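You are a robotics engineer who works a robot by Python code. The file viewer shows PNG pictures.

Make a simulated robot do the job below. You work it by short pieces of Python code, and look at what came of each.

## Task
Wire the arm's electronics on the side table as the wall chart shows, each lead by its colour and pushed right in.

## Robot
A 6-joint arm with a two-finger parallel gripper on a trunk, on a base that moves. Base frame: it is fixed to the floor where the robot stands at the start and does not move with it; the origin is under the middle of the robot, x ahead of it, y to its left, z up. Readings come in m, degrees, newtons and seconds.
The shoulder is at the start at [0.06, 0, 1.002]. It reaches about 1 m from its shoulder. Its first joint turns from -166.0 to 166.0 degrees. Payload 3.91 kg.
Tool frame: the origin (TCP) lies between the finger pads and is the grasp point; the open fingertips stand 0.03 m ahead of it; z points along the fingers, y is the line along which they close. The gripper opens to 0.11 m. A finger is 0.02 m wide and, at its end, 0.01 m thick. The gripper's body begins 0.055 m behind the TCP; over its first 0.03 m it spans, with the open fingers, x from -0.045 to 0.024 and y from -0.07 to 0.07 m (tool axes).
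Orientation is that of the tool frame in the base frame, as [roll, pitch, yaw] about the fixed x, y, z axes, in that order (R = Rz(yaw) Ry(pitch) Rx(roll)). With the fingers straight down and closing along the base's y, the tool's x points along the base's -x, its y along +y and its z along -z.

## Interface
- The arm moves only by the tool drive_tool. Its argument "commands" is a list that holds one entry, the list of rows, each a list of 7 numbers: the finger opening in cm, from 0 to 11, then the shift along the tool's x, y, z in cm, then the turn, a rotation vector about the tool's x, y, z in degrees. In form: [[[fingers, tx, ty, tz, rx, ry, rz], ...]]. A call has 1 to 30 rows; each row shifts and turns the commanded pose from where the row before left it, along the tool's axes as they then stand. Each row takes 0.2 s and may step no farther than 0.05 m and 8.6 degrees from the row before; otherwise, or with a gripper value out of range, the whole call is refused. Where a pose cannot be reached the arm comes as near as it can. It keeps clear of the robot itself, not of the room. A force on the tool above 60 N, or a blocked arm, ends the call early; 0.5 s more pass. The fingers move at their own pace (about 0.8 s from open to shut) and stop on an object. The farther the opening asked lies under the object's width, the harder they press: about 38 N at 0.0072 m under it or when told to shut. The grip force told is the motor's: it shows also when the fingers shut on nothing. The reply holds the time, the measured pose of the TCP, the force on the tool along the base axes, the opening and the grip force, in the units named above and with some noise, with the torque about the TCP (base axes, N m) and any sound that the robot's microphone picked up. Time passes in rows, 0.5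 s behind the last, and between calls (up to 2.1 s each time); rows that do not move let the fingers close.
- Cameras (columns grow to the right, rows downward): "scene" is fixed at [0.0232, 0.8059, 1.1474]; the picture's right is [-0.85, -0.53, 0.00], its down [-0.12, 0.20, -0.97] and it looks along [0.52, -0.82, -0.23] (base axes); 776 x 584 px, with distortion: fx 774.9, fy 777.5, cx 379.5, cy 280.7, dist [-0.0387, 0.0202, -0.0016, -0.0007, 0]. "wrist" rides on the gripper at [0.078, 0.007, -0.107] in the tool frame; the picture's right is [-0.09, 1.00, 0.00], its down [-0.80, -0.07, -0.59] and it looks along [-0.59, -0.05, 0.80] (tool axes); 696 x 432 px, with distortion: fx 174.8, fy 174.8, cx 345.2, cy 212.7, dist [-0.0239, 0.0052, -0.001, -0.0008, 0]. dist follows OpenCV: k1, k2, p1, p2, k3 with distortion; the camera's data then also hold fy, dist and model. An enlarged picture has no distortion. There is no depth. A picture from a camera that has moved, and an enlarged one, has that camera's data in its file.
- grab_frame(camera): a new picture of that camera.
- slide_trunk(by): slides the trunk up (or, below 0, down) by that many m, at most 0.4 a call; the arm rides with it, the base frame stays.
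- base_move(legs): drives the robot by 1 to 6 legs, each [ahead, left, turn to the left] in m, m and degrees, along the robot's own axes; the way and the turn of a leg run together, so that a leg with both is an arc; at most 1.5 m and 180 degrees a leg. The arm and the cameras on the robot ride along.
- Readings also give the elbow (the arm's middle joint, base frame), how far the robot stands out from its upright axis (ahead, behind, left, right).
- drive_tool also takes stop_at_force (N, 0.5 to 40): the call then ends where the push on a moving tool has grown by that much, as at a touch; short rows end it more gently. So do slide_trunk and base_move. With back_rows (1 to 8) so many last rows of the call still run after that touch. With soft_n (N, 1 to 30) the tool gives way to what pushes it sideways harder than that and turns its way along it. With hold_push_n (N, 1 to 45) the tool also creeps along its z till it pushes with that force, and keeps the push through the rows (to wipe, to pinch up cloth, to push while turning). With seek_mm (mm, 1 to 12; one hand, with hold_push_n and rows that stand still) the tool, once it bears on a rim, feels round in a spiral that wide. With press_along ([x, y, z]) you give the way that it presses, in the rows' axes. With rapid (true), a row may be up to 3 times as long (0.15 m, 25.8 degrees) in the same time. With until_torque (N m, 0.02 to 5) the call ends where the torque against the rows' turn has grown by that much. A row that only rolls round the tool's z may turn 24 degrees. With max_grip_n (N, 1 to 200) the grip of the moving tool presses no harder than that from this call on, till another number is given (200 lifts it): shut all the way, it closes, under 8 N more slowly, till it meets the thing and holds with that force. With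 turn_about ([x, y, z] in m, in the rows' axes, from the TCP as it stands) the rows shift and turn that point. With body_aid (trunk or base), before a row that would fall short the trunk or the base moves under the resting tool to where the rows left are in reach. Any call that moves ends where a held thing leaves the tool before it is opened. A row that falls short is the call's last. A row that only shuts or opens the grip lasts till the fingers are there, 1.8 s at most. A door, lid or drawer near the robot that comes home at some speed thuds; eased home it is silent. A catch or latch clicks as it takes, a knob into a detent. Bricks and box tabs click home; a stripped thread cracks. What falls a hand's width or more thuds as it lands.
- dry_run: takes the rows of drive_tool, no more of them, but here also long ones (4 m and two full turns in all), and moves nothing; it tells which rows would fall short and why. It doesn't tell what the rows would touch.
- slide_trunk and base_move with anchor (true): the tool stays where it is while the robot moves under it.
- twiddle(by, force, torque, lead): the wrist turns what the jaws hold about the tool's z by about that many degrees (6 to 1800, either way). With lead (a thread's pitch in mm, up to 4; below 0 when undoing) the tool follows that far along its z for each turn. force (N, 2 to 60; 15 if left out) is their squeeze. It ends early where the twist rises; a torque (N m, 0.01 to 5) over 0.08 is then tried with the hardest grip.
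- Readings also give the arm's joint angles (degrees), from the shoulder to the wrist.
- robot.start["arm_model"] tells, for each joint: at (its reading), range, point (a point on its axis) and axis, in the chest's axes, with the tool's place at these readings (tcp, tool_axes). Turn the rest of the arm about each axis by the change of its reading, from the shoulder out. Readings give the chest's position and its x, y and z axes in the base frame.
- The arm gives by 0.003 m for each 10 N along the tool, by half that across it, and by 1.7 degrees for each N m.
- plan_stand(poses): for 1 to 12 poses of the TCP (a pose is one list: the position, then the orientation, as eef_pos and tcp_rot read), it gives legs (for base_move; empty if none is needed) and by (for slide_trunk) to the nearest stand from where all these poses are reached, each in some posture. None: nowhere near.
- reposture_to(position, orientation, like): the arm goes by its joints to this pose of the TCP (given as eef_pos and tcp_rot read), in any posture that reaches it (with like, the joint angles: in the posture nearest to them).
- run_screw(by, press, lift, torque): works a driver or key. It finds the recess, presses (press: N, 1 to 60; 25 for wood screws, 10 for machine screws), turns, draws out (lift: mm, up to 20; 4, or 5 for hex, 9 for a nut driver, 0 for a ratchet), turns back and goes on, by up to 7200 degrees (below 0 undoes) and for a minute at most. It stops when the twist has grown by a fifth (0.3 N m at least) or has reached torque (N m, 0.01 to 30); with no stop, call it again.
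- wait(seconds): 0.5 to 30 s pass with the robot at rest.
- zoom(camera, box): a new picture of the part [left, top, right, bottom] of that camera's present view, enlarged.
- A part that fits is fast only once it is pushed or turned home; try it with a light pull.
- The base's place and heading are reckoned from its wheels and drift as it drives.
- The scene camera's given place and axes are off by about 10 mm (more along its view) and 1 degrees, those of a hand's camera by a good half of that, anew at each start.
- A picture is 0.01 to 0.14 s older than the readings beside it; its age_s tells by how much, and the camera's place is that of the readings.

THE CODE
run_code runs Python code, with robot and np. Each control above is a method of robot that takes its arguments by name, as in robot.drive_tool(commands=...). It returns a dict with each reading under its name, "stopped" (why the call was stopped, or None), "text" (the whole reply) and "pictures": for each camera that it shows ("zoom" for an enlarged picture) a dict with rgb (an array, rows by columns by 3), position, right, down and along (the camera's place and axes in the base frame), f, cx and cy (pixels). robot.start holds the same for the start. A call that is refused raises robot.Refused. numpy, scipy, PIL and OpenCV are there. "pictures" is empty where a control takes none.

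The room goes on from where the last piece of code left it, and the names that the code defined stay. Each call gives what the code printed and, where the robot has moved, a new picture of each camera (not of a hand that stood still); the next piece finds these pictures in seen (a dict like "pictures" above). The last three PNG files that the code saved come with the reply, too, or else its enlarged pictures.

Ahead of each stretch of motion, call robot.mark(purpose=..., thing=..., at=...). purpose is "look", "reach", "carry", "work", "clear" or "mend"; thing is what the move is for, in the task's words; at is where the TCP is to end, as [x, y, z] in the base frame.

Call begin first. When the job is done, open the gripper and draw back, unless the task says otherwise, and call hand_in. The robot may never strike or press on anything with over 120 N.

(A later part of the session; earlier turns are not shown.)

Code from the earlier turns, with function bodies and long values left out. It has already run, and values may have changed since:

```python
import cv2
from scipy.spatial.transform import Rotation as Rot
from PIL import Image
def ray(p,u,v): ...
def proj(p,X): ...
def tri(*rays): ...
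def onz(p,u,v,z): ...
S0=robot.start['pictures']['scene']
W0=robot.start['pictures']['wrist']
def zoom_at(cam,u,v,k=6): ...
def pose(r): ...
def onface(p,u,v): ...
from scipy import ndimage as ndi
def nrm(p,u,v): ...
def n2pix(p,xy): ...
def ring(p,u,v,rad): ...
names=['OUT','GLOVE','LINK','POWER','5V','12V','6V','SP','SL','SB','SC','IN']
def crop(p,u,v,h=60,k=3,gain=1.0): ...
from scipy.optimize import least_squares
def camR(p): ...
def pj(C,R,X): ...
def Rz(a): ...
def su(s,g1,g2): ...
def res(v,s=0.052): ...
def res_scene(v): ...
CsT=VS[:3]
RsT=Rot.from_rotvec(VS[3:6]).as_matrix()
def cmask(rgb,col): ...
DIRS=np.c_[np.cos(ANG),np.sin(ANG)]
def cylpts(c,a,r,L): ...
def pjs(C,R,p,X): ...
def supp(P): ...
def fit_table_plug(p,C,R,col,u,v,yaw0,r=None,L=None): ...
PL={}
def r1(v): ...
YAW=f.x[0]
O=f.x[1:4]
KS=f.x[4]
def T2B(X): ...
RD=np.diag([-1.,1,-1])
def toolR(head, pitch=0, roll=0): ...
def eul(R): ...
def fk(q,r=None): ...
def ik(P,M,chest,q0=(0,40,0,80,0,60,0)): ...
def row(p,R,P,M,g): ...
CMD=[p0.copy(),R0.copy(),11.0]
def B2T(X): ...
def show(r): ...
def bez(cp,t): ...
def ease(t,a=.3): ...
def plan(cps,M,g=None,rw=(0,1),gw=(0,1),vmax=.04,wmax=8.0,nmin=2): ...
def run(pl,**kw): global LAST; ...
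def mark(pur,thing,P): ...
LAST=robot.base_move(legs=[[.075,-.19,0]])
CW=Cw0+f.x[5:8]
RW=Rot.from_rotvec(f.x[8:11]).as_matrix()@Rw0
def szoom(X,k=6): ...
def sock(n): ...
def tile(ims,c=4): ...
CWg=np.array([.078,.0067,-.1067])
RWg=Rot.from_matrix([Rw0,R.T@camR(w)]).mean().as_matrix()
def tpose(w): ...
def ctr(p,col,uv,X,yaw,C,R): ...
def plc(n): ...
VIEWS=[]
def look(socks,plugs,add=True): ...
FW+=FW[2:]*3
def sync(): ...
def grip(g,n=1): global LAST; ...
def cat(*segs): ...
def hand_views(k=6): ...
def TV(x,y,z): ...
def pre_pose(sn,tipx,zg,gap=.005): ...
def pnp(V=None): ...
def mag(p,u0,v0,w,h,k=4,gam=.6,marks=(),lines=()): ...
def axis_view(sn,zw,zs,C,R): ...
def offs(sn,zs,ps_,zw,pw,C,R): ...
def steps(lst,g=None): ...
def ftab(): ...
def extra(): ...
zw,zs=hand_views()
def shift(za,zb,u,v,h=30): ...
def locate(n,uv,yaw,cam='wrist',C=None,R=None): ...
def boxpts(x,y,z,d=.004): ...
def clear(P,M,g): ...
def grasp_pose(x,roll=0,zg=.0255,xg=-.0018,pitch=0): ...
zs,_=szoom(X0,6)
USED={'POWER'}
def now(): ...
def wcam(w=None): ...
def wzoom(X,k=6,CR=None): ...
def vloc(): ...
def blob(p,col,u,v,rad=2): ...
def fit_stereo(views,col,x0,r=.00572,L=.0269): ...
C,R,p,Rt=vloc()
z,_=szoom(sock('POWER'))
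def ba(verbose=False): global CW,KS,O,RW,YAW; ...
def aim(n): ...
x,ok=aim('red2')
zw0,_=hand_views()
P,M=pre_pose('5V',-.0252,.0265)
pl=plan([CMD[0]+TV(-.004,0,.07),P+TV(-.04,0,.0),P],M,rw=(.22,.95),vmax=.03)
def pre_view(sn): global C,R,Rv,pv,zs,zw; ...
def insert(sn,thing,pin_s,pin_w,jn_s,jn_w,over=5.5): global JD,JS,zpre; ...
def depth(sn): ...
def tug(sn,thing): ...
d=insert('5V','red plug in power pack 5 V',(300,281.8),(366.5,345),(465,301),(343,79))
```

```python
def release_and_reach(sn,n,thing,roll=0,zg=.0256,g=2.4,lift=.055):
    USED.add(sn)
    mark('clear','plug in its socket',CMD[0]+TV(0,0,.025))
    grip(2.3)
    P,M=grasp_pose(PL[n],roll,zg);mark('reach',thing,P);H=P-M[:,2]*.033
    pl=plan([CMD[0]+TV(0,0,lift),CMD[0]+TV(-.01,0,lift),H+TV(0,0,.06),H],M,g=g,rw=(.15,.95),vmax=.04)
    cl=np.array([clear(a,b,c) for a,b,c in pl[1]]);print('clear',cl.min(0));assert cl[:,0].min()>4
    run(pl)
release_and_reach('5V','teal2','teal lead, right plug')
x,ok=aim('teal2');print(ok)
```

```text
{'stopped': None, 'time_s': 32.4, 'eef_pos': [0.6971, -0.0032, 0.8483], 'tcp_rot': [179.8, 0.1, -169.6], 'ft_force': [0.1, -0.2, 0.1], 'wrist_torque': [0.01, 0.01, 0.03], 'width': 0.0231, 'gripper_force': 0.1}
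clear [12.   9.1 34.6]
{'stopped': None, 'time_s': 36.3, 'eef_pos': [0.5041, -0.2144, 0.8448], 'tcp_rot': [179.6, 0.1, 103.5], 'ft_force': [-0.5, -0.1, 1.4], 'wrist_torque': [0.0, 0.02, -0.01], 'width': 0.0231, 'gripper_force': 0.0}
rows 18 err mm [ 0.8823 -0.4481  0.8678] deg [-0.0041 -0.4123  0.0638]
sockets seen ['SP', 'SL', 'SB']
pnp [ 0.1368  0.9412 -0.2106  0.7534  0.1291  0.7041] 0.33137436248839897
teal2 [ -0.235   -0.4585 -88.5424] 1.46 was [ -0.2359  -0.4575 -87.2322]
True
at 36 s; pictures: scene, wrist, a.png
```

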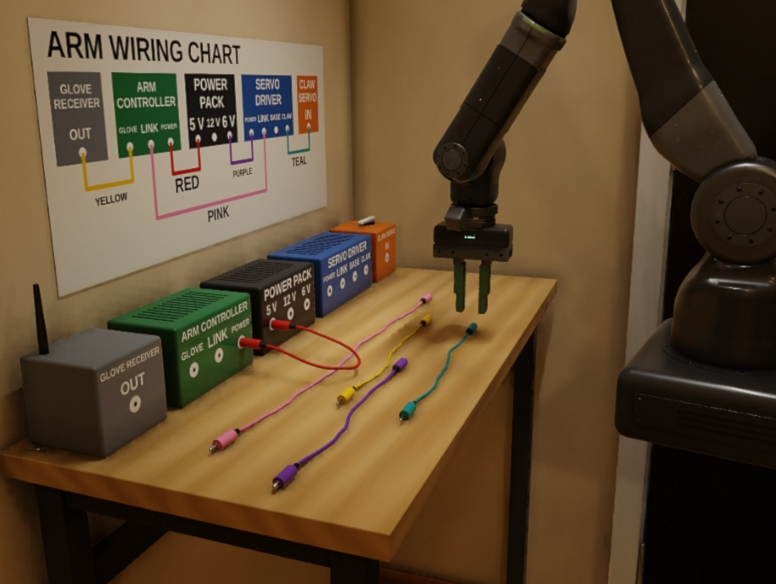

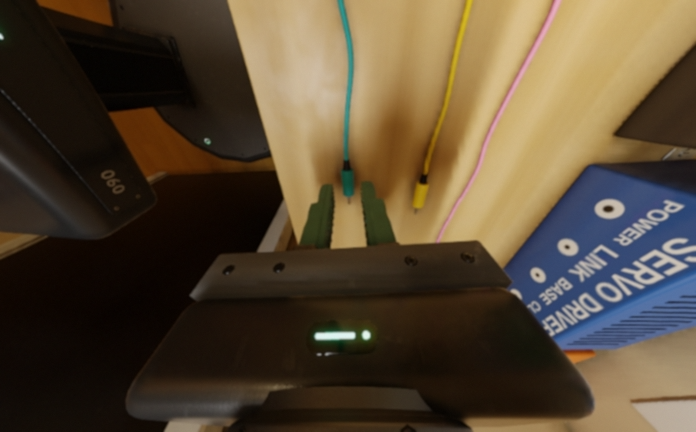

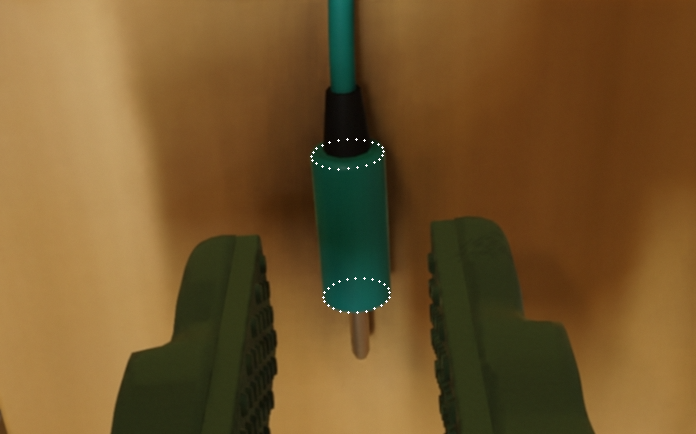

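```python
def take(n,x,roll=0,zg=.0256):
    PL[n]=x;P,M=grasp_pose(x,roll,zg);print(clear(P,M,CMD[2]))
    run(cat(lambda:plan([P],M,vmax=.012),0));assert .009<LAST['width']<.013
def carry(sn,thing,mid,tipx,zg=.0256,rw=(.2,.95),vmax=.035):
    P,M=pre_pose(sn,tipx,zg);mark('carry',thing,P+TV(-tipx-.0107,0,0))
    cps=[O+TV(*m) for m in mid]+[P]
    pl=plan([CMD[0]+TV(0,0,.05)]+cps,M,rw=rw,vmax=vmax)
    cl=np.array([clear(a,b,1.1) for a,b,c in pl[1]]);print('clear',cl.min(0));assert cl[:,0].min()>4
    t=robot.dry_run(commands=[pl[0][:30]])['text'];print(t);assert 'every row' in t
    run(pl);pre_view(sn)
C,R,p,Rt=vloc();VIEWS.pop();z,_=wzoom(plc('teal2'),6,(C,R));d=R@np.r_[nrm(z,361,358),1];X=C+d*(.0062-C[2])/d[2];tl=np.linalg.norm(X[:2]-x[:2])*KS;print('tip from centre',tl)
take('teal2',x)
carry('IN','teal lead to claw servo IN',[(-.255,-.62,.06),(-.27,-.79,.065),(-.12,-.775,.065)],-(tl+.0018),rw=(.3,.92))
```

```text
sockets seen ['SP', 'SL', 'SB']
pnp [ 0.1366  0.9413 -0.2105  0.7524  0.1292  0.7041] 0.33137590820983676
tip from centre 0.027619163656412284
[189.1 223.4   1.6]
{'stopped': None, 'time_s': 38.1, 'eef_pos': [0.5049, -0.2142, 0.8115], 'tcp_rot': [179.8, 0.1, 101.9], 'ft_force': [0.1, 0.3, 0.5], 'wrist_torque': [0.01, 0.0, -0.03], 'width': 0.0111, 'gripper_force': 38.1}
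rows 5 err mm [0.5658 0.6496 0.5678] deg [-0.0562 -0.2164 -0.2262]
clear [20.5 24.4  1.6]
every row is in reach
{'stopped': None, 'time_s': 43.6, 'eef_pos': [0.7665, -0.4637, 0.8459], 'tcp_rot': [179.8, 0.1, -169.6], 'ft_force': [0.0, 0.0, -0.2], 'wrist_torque': [-0.02, 0.03, -0.01], 'width': 0.0111, 'gripper_force': 38.3}
rows 23 err mm [ 0.5378 -1.1998  1.5596] deg [ 0.2149 -0.0617 -0.2686]
sockets seen ['SP', 'SL', 'SB', 'SC']
pnp [-0.9096  1.0342 -1.139  -0.5421  0.9538 -0.1157] 0.539680965532602
scene axis [297.6411 284.9856] [311.8704 286.0056] [455.9916 296.3361] wrist axis [364.3404 376.6481] [362.0033 353.5397] [333.1933  68.6795]
tool in table frame, mm from socket [-35.2969  -0.1186  25.948 ] [ 0.1825 -0.0055 -0.2671]
at 44 s; pictures: scene, wrist, b.png, c.png
```

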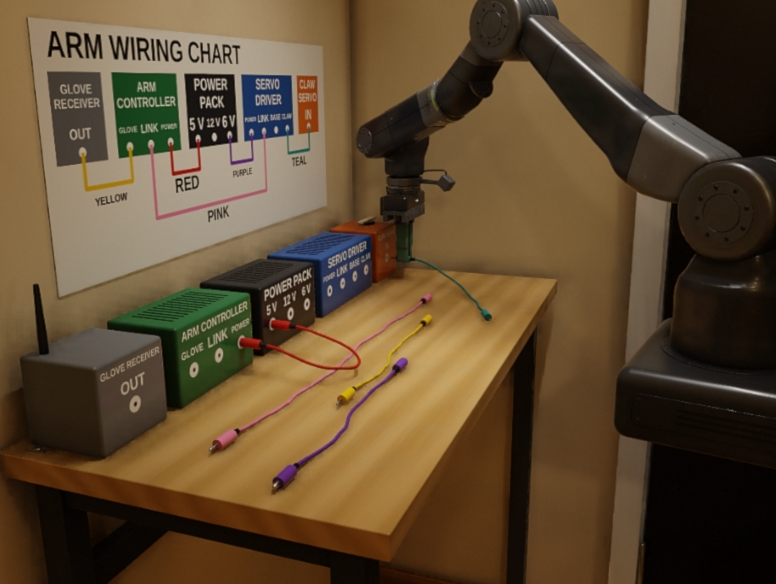

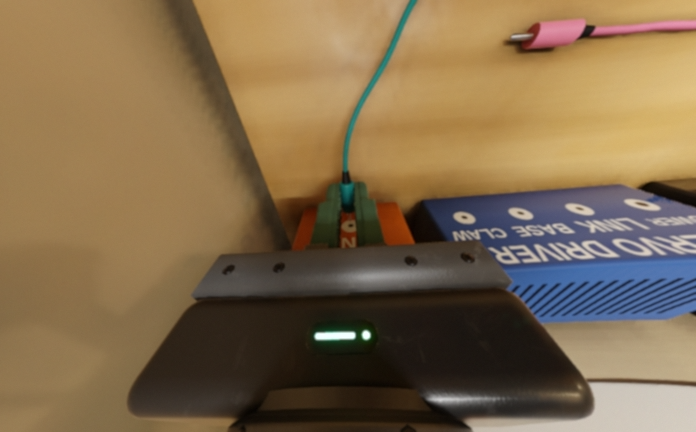

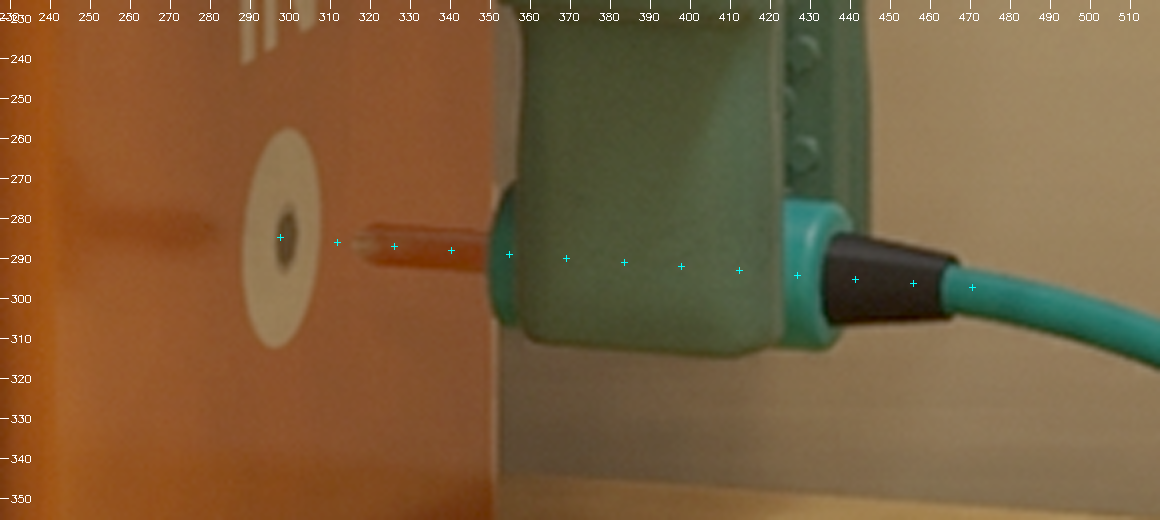

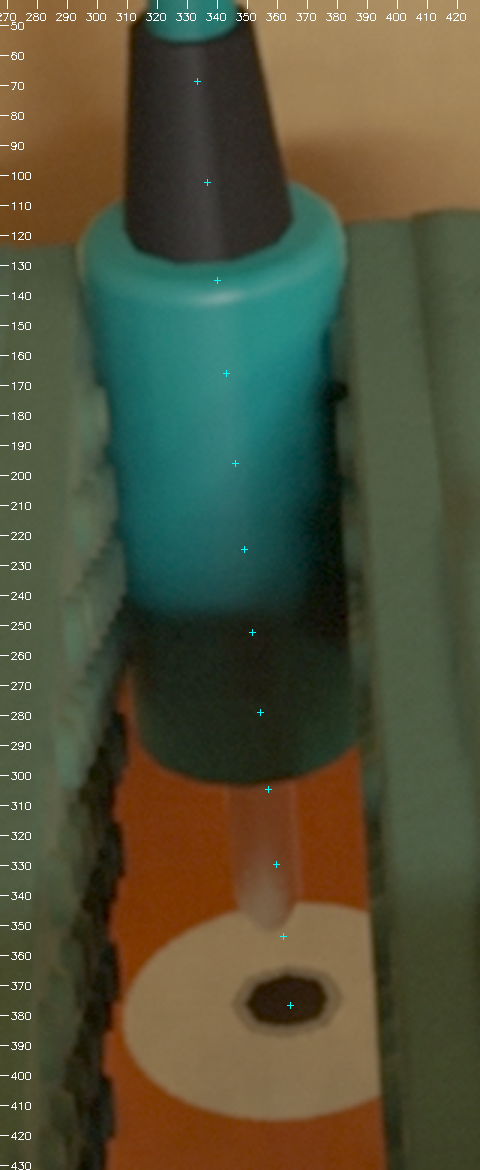

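```python
d=insert('IN','teal plug in claw servo IN',(326,286.8),(357.5,336),(466,297.3),(332,47))
if d<39.2 and not LAST['stopped']: tug('IN','teal plug')
def slocate(n,uv,yaw):
    d=RsT@np.r_[nrm(S0,*uv),1];X=CsT+d*(.0057-CsT[2])/d[2];z,q=szoom(X)
    x,e=fit_table_plug(z,CsT,RsT,n[:-1],*q,yaw,.00572,.0269);print(n,x[:3],round(e,2));im=z['rgb'].copy()
    a=np.array([np.cos(np.radians(x[2])),np.sin(np.radians(x[2])),0])
    for q in pjs(CsT,RsT,z,cylpts(np.r_[x[:2],.00572],a,.00572,.0269)[:144:3]): cv2.circle(im,(int(round(q[0])),int(round(q[1]))),1,(255,255,255),-1)
    Image.fromarray(im).save('a.png');PL[n]=x
slocate('teal1',(486,315),120)
```

```text
dy dz xs xw mm [-0.4389 -0.0293 -9.792  -8.6991]
dy dz xs xw mm [  0.1299  -0.0516 -58.4729 -58.0652]
to go 19.96907346075031
{'stopped': None, 'time_s': 46.1, 'eef_pos': [0.7867, -0.4598, 0.8457], 'tcp_rot': [179.8, -0.8, -169.6], 'ft_force': [-14.8, -2.2, -0.2], 'wrist_torque': [-0.05, 0.34, 0.02], 'width': 0.0111, 'gripper_force': 37.7}
rows 11 err mm [-4.2098 -2.4463  0.7303] deg [ 0.0504  0.8231 -0.2702]
['heard: snap'] F table [-14.9515   0.578   -0.2   ]
junction mm from face, height [38.2954  0.4254] match 0.986
{'stopped': None, 'time_s': 46.9, 'eef_pos': [0.7863, -0.4597, 0.8454], 'tcp_rot': [-179.9, 0.0, -169.5], 'ft_force': [4.4, -1.6, -1.8], 'wrist_torque': [-0.04, -0.03, -0.06], 'width': 0.0111, 'gripper_force': 37.8}
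rows 3 err mm [ 2.4693 -1.0127  0.4303] deg [-0.0983 -0.0184 -0.1688]
[] F table [ 4.0277 -2.3869 -1.8   ]
junction mm from face, height [38.3105  0.1029] match 0.988
teal1 [ -0.2343  -0.544  121.4119] 1.43
at 47 s; pictures: scene, wrist, c.png, a.png
```

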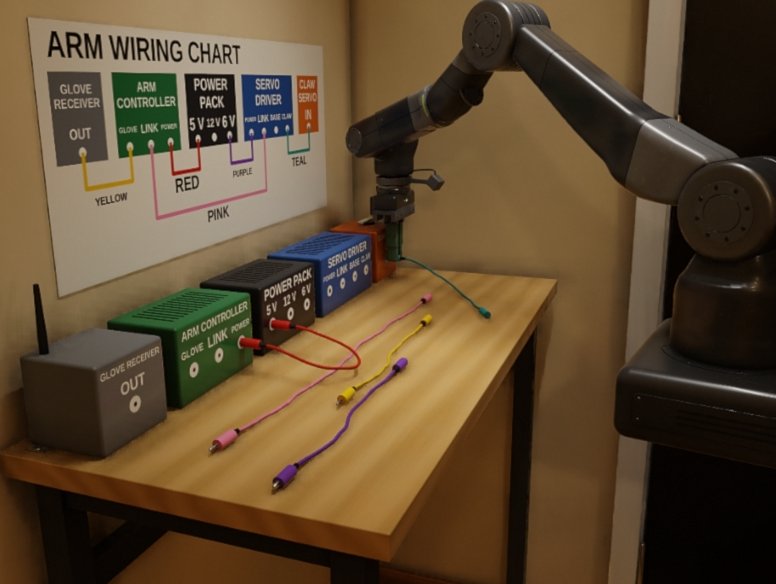

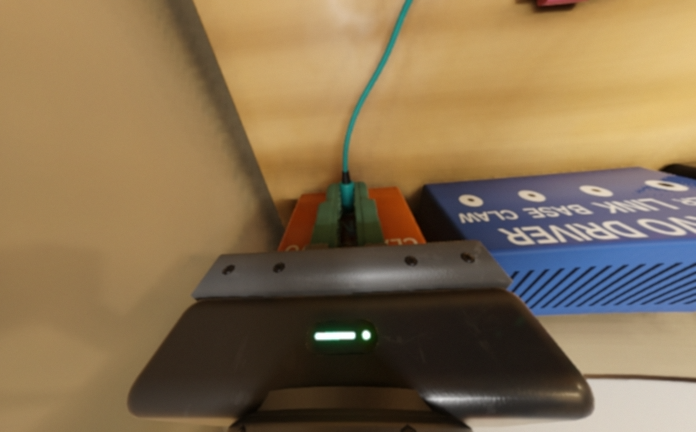

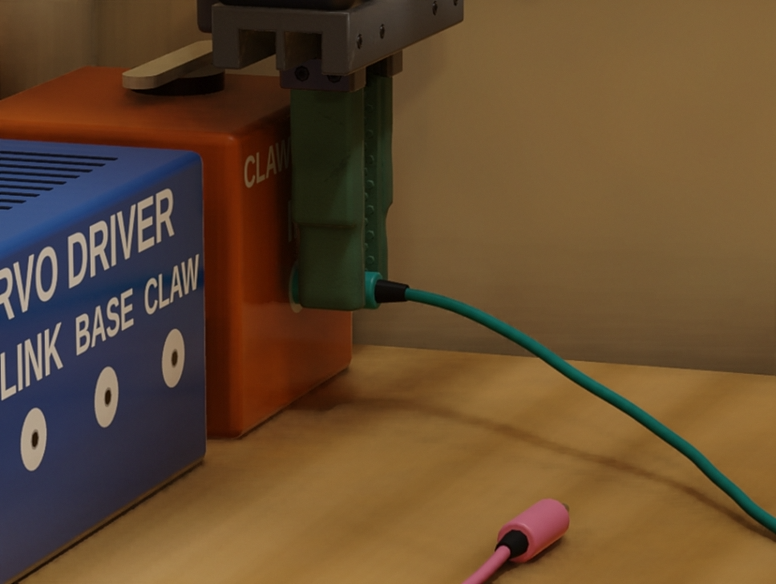

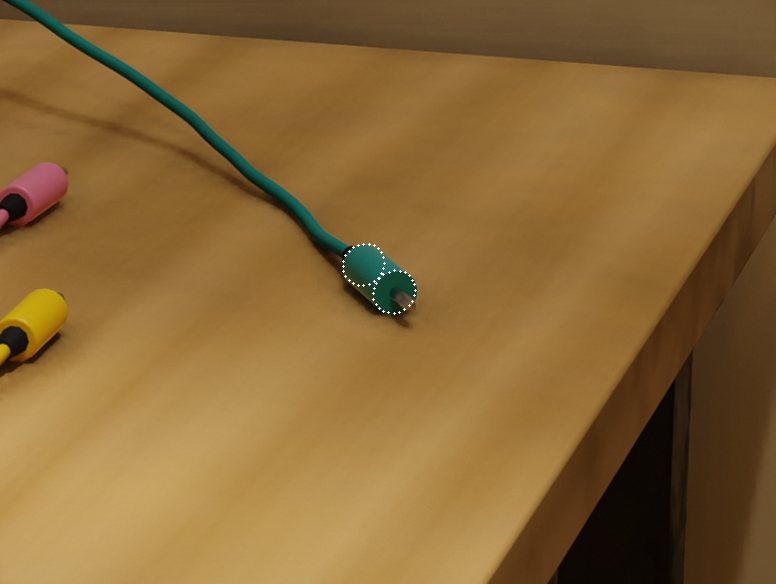

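```python
def wall(P,M):
    X=np.vstack([boxpts((.05,.11),(-.025,.035),(-.14,-.09),.03),boxpts((-.045,.024),(-.056,.056),(-.1,-.055),.03)])
    return round((((X@M.T+P-O)@Rz(YAW))[:,1].min()+.8416*KS)*1000)
def release_and_reach(sn,n,thing,roll=0,zg=.0256,g=2.4,lift=.055,rw=(.15,.95)):
    USED.add(sn)
    P,M=grasp_pose(PL[n],roll,zg);H=P-M[:,2]*.033;g0=CMD[2];CMD[2]=2.3
    pl=plan([CMD[0]+TV(0,0,lift),CMD[0]+TV(-.01,0,lift),H+TV(0,0,.06),H],M,g=g,rw=rw,vmax=.04);CMD[2]=g0
    cl=np.array([[*clear(a,b,c),wall(a,b)] for a,b,c in pl[1]]);print('clear',cl.min(0));assert cl[:,0].min()>4 and cl[:,3].min()>15
    t=robot.dry_run(commands=[pl[0][:30]])['text'];print(t);assert 'every row' in t
    mark('clear','plug in its socket',CMD[0]+TV(0,0,.025));grip(2.3)
    mark('reach',thing,P);run(pl)
ba()
release_and_reach('IN','teal1','teal lead, left plug',rw=(.1,.97))
x,ok=aim('teal1');print(ok)
```

```text
ba [10.7628  0.6569  0.3001  0.7796  1.0467  0.0007 -0.0008  0.0012  0.0066
 -0.0031  0.001 ] rms 0.3571468432375378
clear [ 9.8  7.  34.6 56. ]
every row is in reach
{'stopped': None, 'time_s': 48.9, 'eef_pos': [0.7848, -0.4595, 0.8471], 'tcp_rot': [179.8, 0.1, -169.6], 'ft_force': [0.6, 0.4, 0.0], 'wrist_torque': [-0.01, 0.01, 0.0], 'width': 0.0229, 'gripper_force': 0.0}
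{'stopped': None, 'time_s': 54.4, 'eef_pos': [0.5222, -0.3055, 0.8444], 'tcp_rot': [-179.6, -0.1, -48.2], 'ft_force': [0.3, -0.6, -0.1], 'wrist_torque': [0.02, -0.01, 0.01], 'width': 0.0229, 'gripper_force': 0.0}
rows 22 err mm [-1.3297  0.9324  0.2738] deg [ 0.1933 -0.3642 -0.3744]
sockets seen ['OUT', 'GLOVE', 'LINK', '12V', '6V']
pnp [ 0.1587 -0.2316 -0.2309 -1.6636  0.1061  0.6761] 0.2789402571202399
teal1 [ -0.2353  -0.5422 124.6492] 7.82 was [ -0.2343  -0.544  121.4119]
False
at 54 s; pictures: scene, wrist, a.png
```

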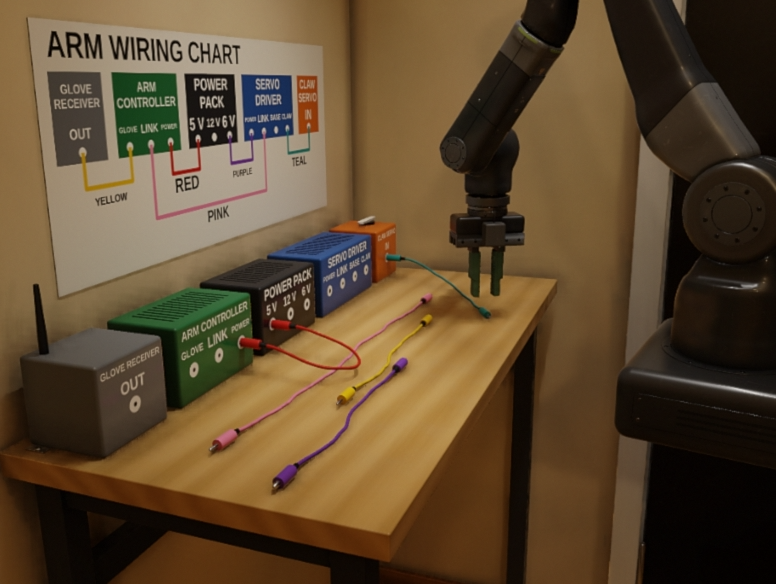

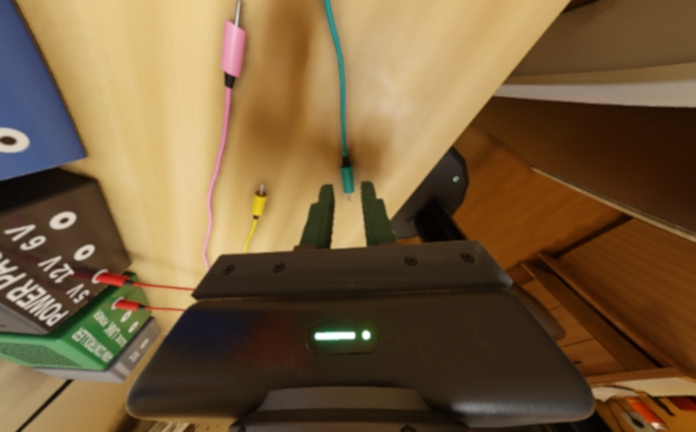

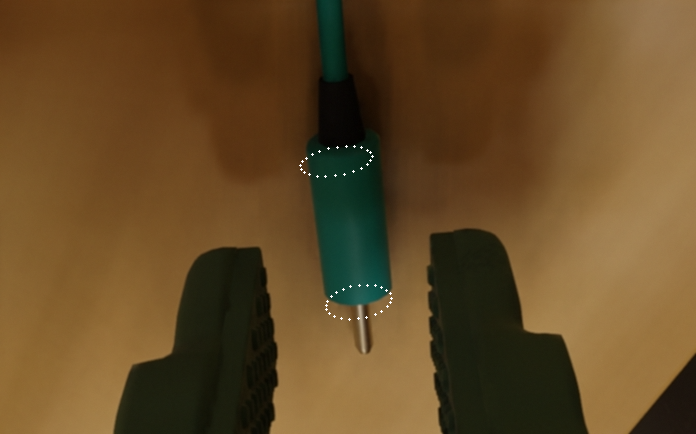

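```python
def cmask(rgb,col):
    a=cv2.GaussianBlur(rgb,(0,0),0.8).astype(float);r,g,b=a[...,0],a[...,1],a[...,2]
    if col=='red': m=(r>45)&(g<.3*r)&(b<.3*r)
    if col=='pink': m=(r>55)&(b>.72*g)&(g<.75*r)&(b<.95*r)&(g>.2*r)
    if col=='pur': m=(b>1.3*g)&(b>.45*r)&(r>28)&(r>g)
    if col=='yel': m=(b<.15*r)&(g>.6*r)&(r>70)
    if col=='teal': m=(g>1.25*r)&(g>20)&(b>.4*g)
    return m
VIEWS.pop();x,ok=aim('teal1');assert ok
take('teal1',x)
carry('SC','teal lead to servo driver CLAW',[(-.22,-.60,.07),(-.11,-.655,.066)],-.0294,rw=(.08,.95))
```

```text
sockets seen ['OUT', 'GLOVE', 'LINK', '12V', '6V']
pnp [ 0.1586 -0.232  -0.2314 -1.6627  0.1065  0.6756] 0.27879332627174436
teal1 [ -0.2345  -0.5448 122.0012] 1.24 was [ -0.2343  -0.544  121.4119]
[184.3 220.6   1.6]
{'stopped': None, 'time_s': 56.3, 'eef_pos': [0.5261, -0.3079, 0.8106], 'tcp_rot': [-179.8, 0.0, -47.7], 'ft_force': [0.1, -0.1, -0.2], 'wrist_torque': [0.02, 0.0, -0.03], 'width': 0.0111, 'gripper_force': 38.0}
rows 5 err mm [ 2.6155 -0.611  -0.5262] deg [ 0.1352 -0.1474 -0.464 ]
clear [20.5 24.4  1.6]
every row is in reach
{'stopped': None, 'time_s': 61.0, 'eef_pos': [0.7493, -0.3562, 0.8443], 'tcp_rot': [179.9, 0.3, -169.5], 'ft_force': [-0.4, -0.2, -0.9], 'wrist_torque': [-0.01, 0.01, -0.05], 'width': 0.0111, 'gripper_force': 38.0}
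rows 22 err mm [ 2.8372 -1.0082 -0.2839] deg [ 0.1536 -0.2764 -0.2625]
sockets seen ['6V', 'SP', 'SL', 'SB']
pnp [-0.5475 -0.9037 -0.191   0.6677  0.3548  0.215 ] 0.3520455578512336
scene axis [292.0973 286.4041] [307.1436 287.5831] [459.6725 299.5347] wrist axis [362.1144 379.4202] [360.01  355.963] [333.9752  65.7581]
tool in table frame, mm from socket [-33.0713  -2.0291  25.2505] [ 0.2025 -0.2242 -0.2027]
at 61 s; pictures: scene, wrist, a.png, b.png, c.png
```

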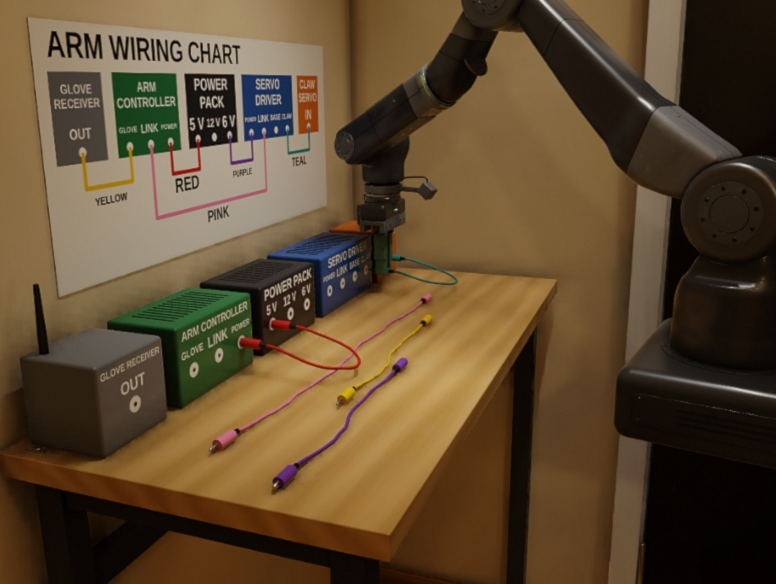

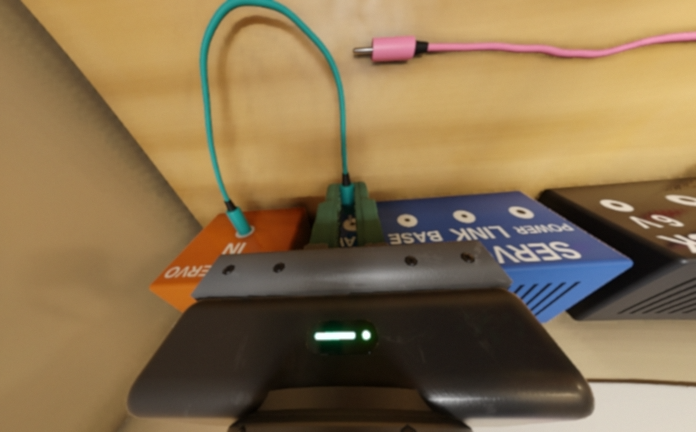

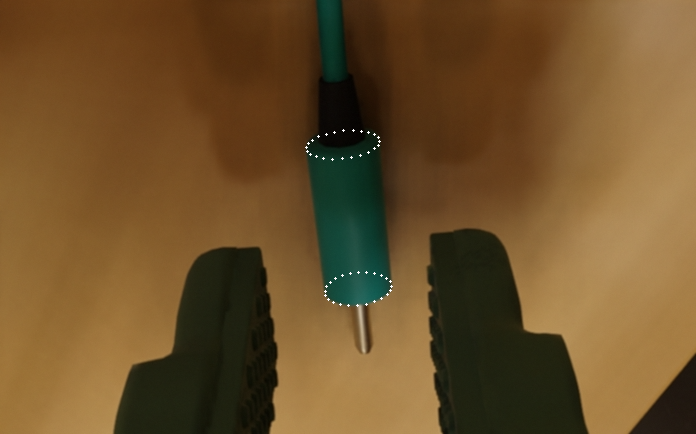

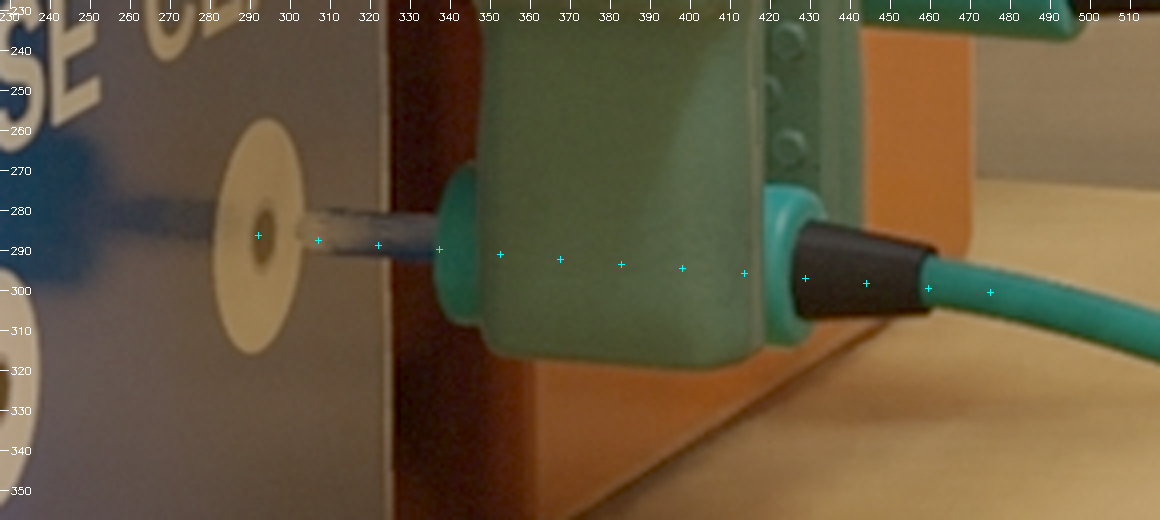

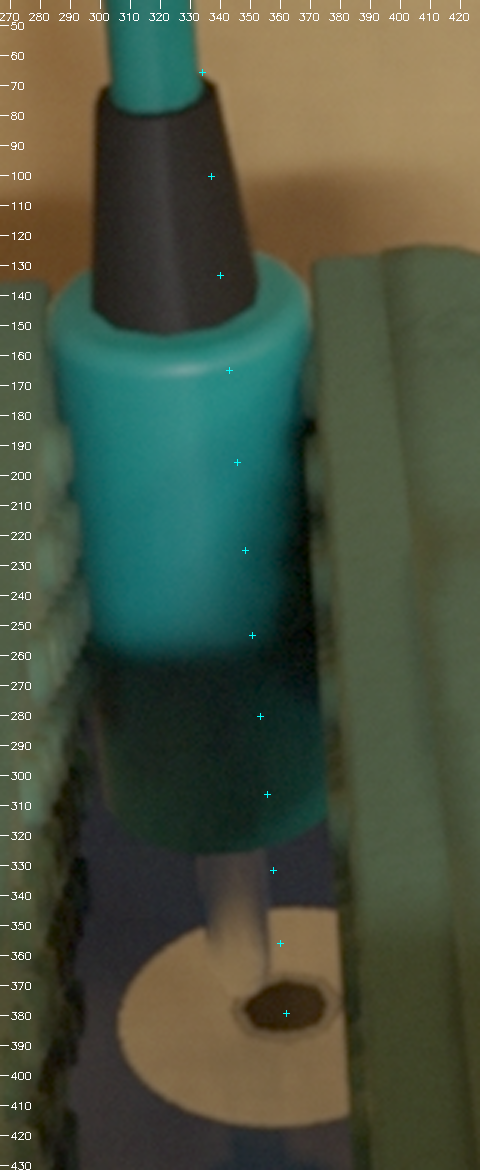

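```python
v=offs('SC',zs,(315,285.2),zw,(346,355),C,R);j=offs('SC',zs,(461,297.3),zw,(319,70),C,R)
run(steps([(0,-v[0]*1000,-v[1]*1000)]));pre_view('SC')
```

```text
dy dz xs xw mm [-2.2181  0.3873 -6.7265 -5.7201]
dy dz xs xw mm [ -2.0255   0.218  -54.694  -54.6797]
{'stopped': None, 'time_s': 61.7, 'eef_pos': [0.748, -0.3553, 0.8453], 'tcp_rot': [179.9, 0.3, -169.4], 'ft_force': [-0.2, -0.5, 0.1], 'wrist_torque': [0.01, -0.02, 0.01], 'width': 0.0111, 'gripper_force': 37.7}
rows 1 err mm [ 1.9515 -2.2873  1.1033] deg [ 0.1539 -0.2763 -0.1625]
sockets seen ['6V', 'SP', 'SL', 'SB']
pnp [ 0.2916 -0.0369 -0.1334  0.4498 -0.0884 -0.0905] 0.17833397320422278
scene axis [292.0973 286.4041] [307.1436 287.5831] [459.6725 299.5347] wrist axis [361.0027 379.3523] [358.6741 355.965 ] [329.8806  66.7788]
tool in table frame, mm from socket [-33.1748   0.1378  25.5908] [ 0.1812 -0.2444 -0.1994]
at 62 s; pictures: scene, wrist, b.png, c.png
```

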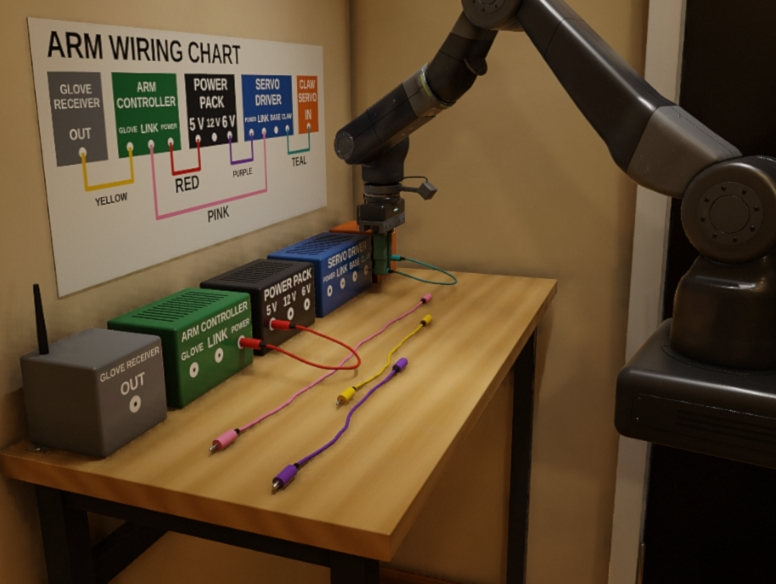

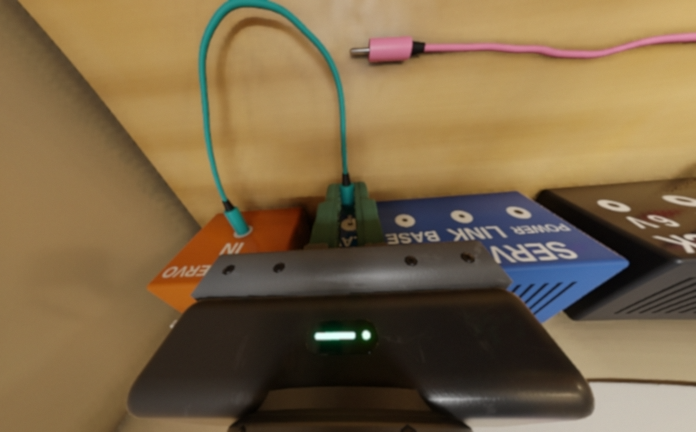

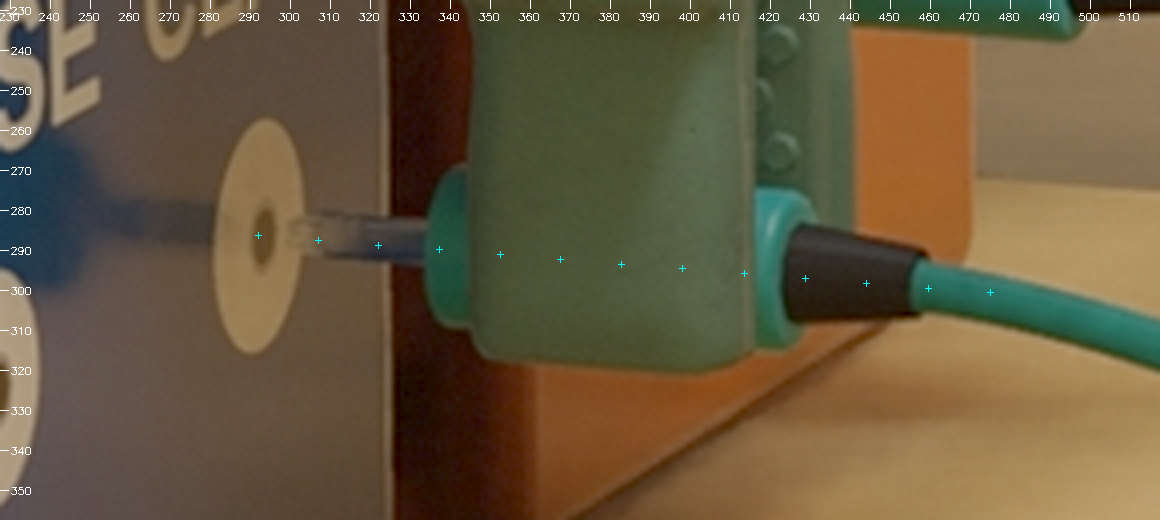

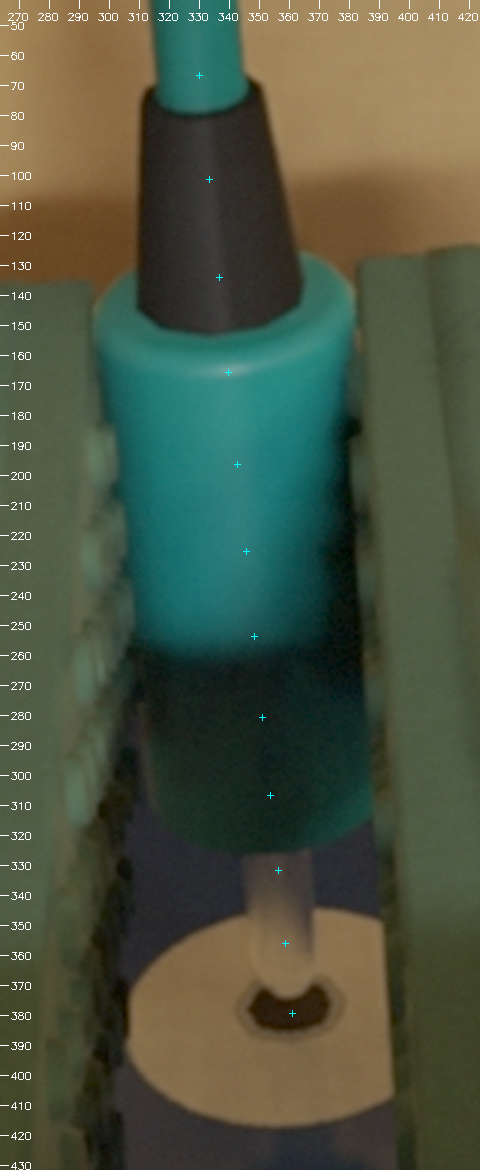

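```python
CMD[0]=pv.copy();CMD[1]=Rot.from_rotvec([.15,-.23,-.2],degrees=True).as_matrix()@CMD[1]
def aim(n):
    global DV
    C,R,p,Rt=vloc();z,uv=wzoom(plc(n),6,(C,R))
    x,e=fit_table_plug(z,C,R,n[:-1],*uv,PL[n][2],.00572,.0269);print(n,x[:3],round(e,2),'was',PL[n][:3])
    a=np.array([np.cos(np.radians(x[2])),np.sin(np.radians(x[2])),0]);im=z['rgb'].copy()
    for q in pjs(C,R,z,cylpts(np.r_[x[:2],.00572],a,.00572,.0269)[:144:3]): cv2.circle(im,(int(round(q[0])),int(round(q[1]))),1,(255,255,255),-1)
    Image.fromarray(im).save('a.png');DV=CMD[0]-p;print('cmd - seen mm',DV*1000)
    return x,e<3 and np.linalg.norm(x[:2]-PL[n][:2])<.005 and abs(x[2]-PL[n][2])<6
def take(n,x,roll=0,zg=.0256):
    PL[n]=x;P,M=grasp_pose(x,roll,zg);print(clear(P,M,CMD[2]))
    run(cat(lambda:plan([P+DV],M,vmax=.012),0));assert .009<LAST['width']<.013
d=insert('SC','teal plug in servo driver CLAW',(315,286.4),(358.2,355),(458.6,298.3),(331,70))
assert d<39.2 and not LAST['stopped']
d2=tug('SC','teal plug');assert d2-d<.3
slocate('pur2',(401,365),-90)
release_and_reach('SC','pur2','purple lead, right plug',g=2.0)
x,ok=aim('pur2');print(ok)
```

```text
dy dz xs xw mm [-0.035   0.5606 -7.6002 -5.6673]
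dy dz xs xw mm [  0.1237   0.3915 -54.7004 -54.7041]
to go 16.402242339015736
{'stopped': None, 'time_s': 63.9, 'eef_pos': [0.7628, -0.3517, 0.8443], 'tcp_rot': [179.7, -0.6, -169.4], 'ft_force': [-15.8, -3.4, 1.7], 'wrist_torque': [-0.08, 0.27, 0.0], 'width': 0.0111, 'gripper_force': 38.1}
rows 10 err mm [-6.3511 -0.9969 -0.3141] deg [0.035  0.8751 0.0369]
['heard: snap'] F table [-16.157   -0.3896   1.7   ]
junction mm from face, height [38.4181  0.303 ] match 0.958
{'stopped': None, 'time_s': 64.7, 'eef_pos': [0.7624, -0.3517, 0.8439], 'tcp_rot': [-180.0, 0.2, -169.5], 'ft_force': [3.9, -2.0, -3.0], 'wrist_torque': [-0.08, 0.0, -0.02], 'width': 0.0111, 'gripper_force': 38.1}
rows 3 err mm [ 0.8232  0.4429 -0.7141] deg [-0.1129  0.0337 -0.063 ]
[] F table [ 3.4579 -2.6931 -3.    ]
junction mm from face, height [38.4184 -0.1771] match 0.962
pur2 [ -0.1882  -0.2809 -89.0305] 2.02
clear [ 10.6   8.8  34.6 164. ]
every row is in reach
{'stopped': None, 'time_s': 66.3, 'eef_pos': [0.763, -0.3515, 0.8444], 'tcp_rot': [179.9, 0.2, -169.4], 'ft_force': [1.3, 0.1, 0.2], 'wrist_torque': [-0.02, -0.01, 0.0], 'width': 0.0229, 'gripper_force': 0.2}
{'stopped': None, 'time_s': 70.9, 'eef_pos': [0.5173, -0.0246, 0.8445], 'tcp_rot': [-180.0, 0.2, 101.7], 'ft_force': [0.4, -0.7, -0.2], 'wrist_torque': [-0.03, 0.01, -0.04], 'width': 0.0201, 'gripper_force': 0.0}
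rows 18 err mm [-0.6285 -0.8525  0.3738] deg [-0.1958 -0.0406 -0.0323]
sockets seen ['12V']
pnp [ 0.3938  0.3889  0.1402  0.1148 -0.2998  0.5092] 0.2302628460025353
pur2 [ -0.1874  -0.2806 -90.4089] 1.41 was [ -0.1882  -0.2809 -89.0305]
cmd - seen mm [ 0.2665 -0.7433 -0.1433]
True
at 71 s; pictures: scene, wrist, c.png, a.png
```

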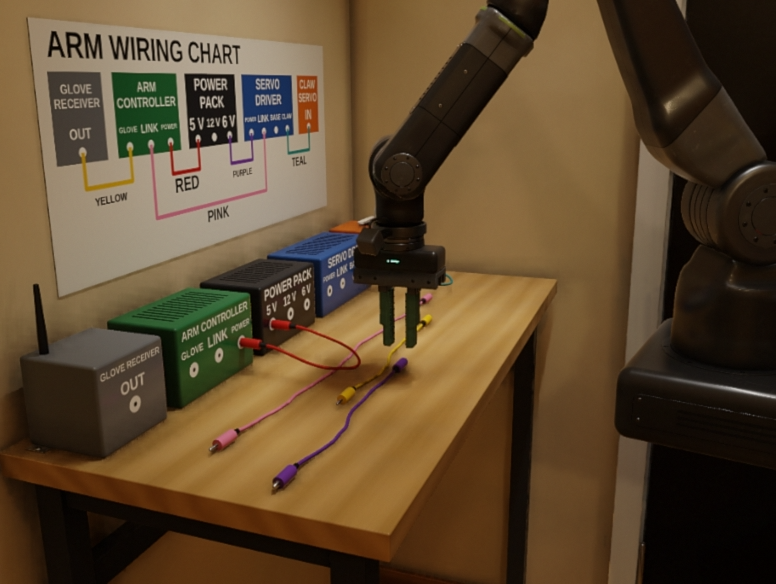

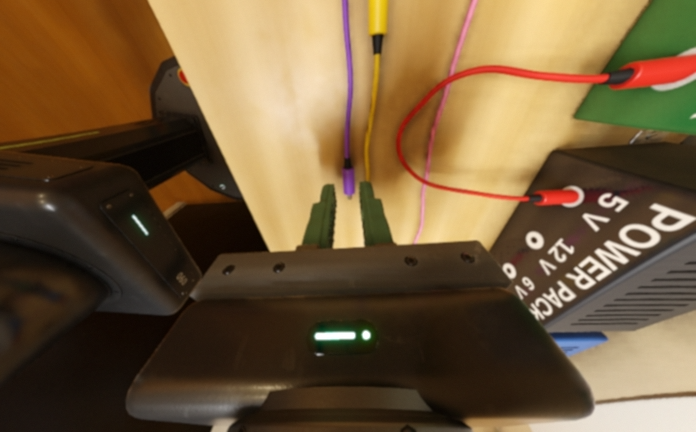

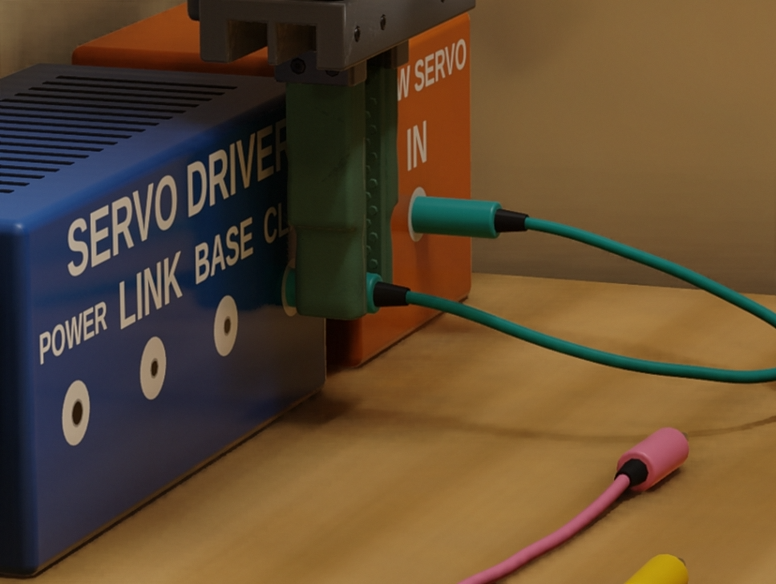

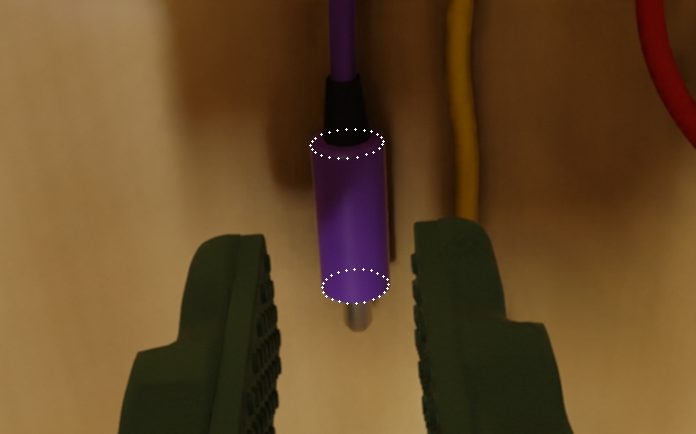

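```python
DV=DV+TV(-.0022,0,0)
take('pur2',x)
carry('SP','purple lead to servo driver POWER',[(-.245,-.39,.062),(-.28,-.52,.068),(-.12,-.505,.066)],-.0257,rw=(.32,.92))
```

```text
[140.  176.1   1.6]
{'stopped': None, 'time_s': 72.8, 'eef_pos': [0.5165, -0.0249, 0.8123], 'tcp_rot': [179.9, 0.0, 100.6], 'ft_force': [0.5, -0.5, 0.2], 'wrist_torque': [0.0, 0.03, 0.0], 'width': 0.0108, 'gripper_force': 38.0}
rows 5 err mm [-0.3431 -0.4137  1.3171] deg [ 0.0182 -0.0983  0.2461]
clear [19.6 20.7  1.4]
every row is in reach
{'stopped': None, 'time_s': 77.9, 'eef_pos': [0.7197, -0.1968, 0.8461], 'tcp_rot': [-179.8, 0.2, -169.3], 'ft_force': [-0.7, -0.2, -0.3], 'wrist_torque': [0.0, 0.0, 0.01], 'width': 0.0108, 'gripper_force': 38.4}
rows 24 err mm [-0.5047  0.4416  1.5161] deg [-0.1593 -0.2337 -0.0631]
sockets seen ['12V', '6V', 'SB']
pnp [ 0.2654 -0.0044 -0.4083 -0.3891  0.0396 -0.4056] 0.20233620649731943
scene axis [284.2075 280.973 ] [300.6598 282.4581] [467.7018 297.5361] wrist axis [363.5339 382.7269] [361.2305 359.044 ] [332.7179  65.8918]
tool in table frame, mm from socket [-31.4089   0.6572  25.7923] [-0.1994 -0.2041 -0.011 ]
at 78 s; pictures: scene, wrist, b.png, c.png
```

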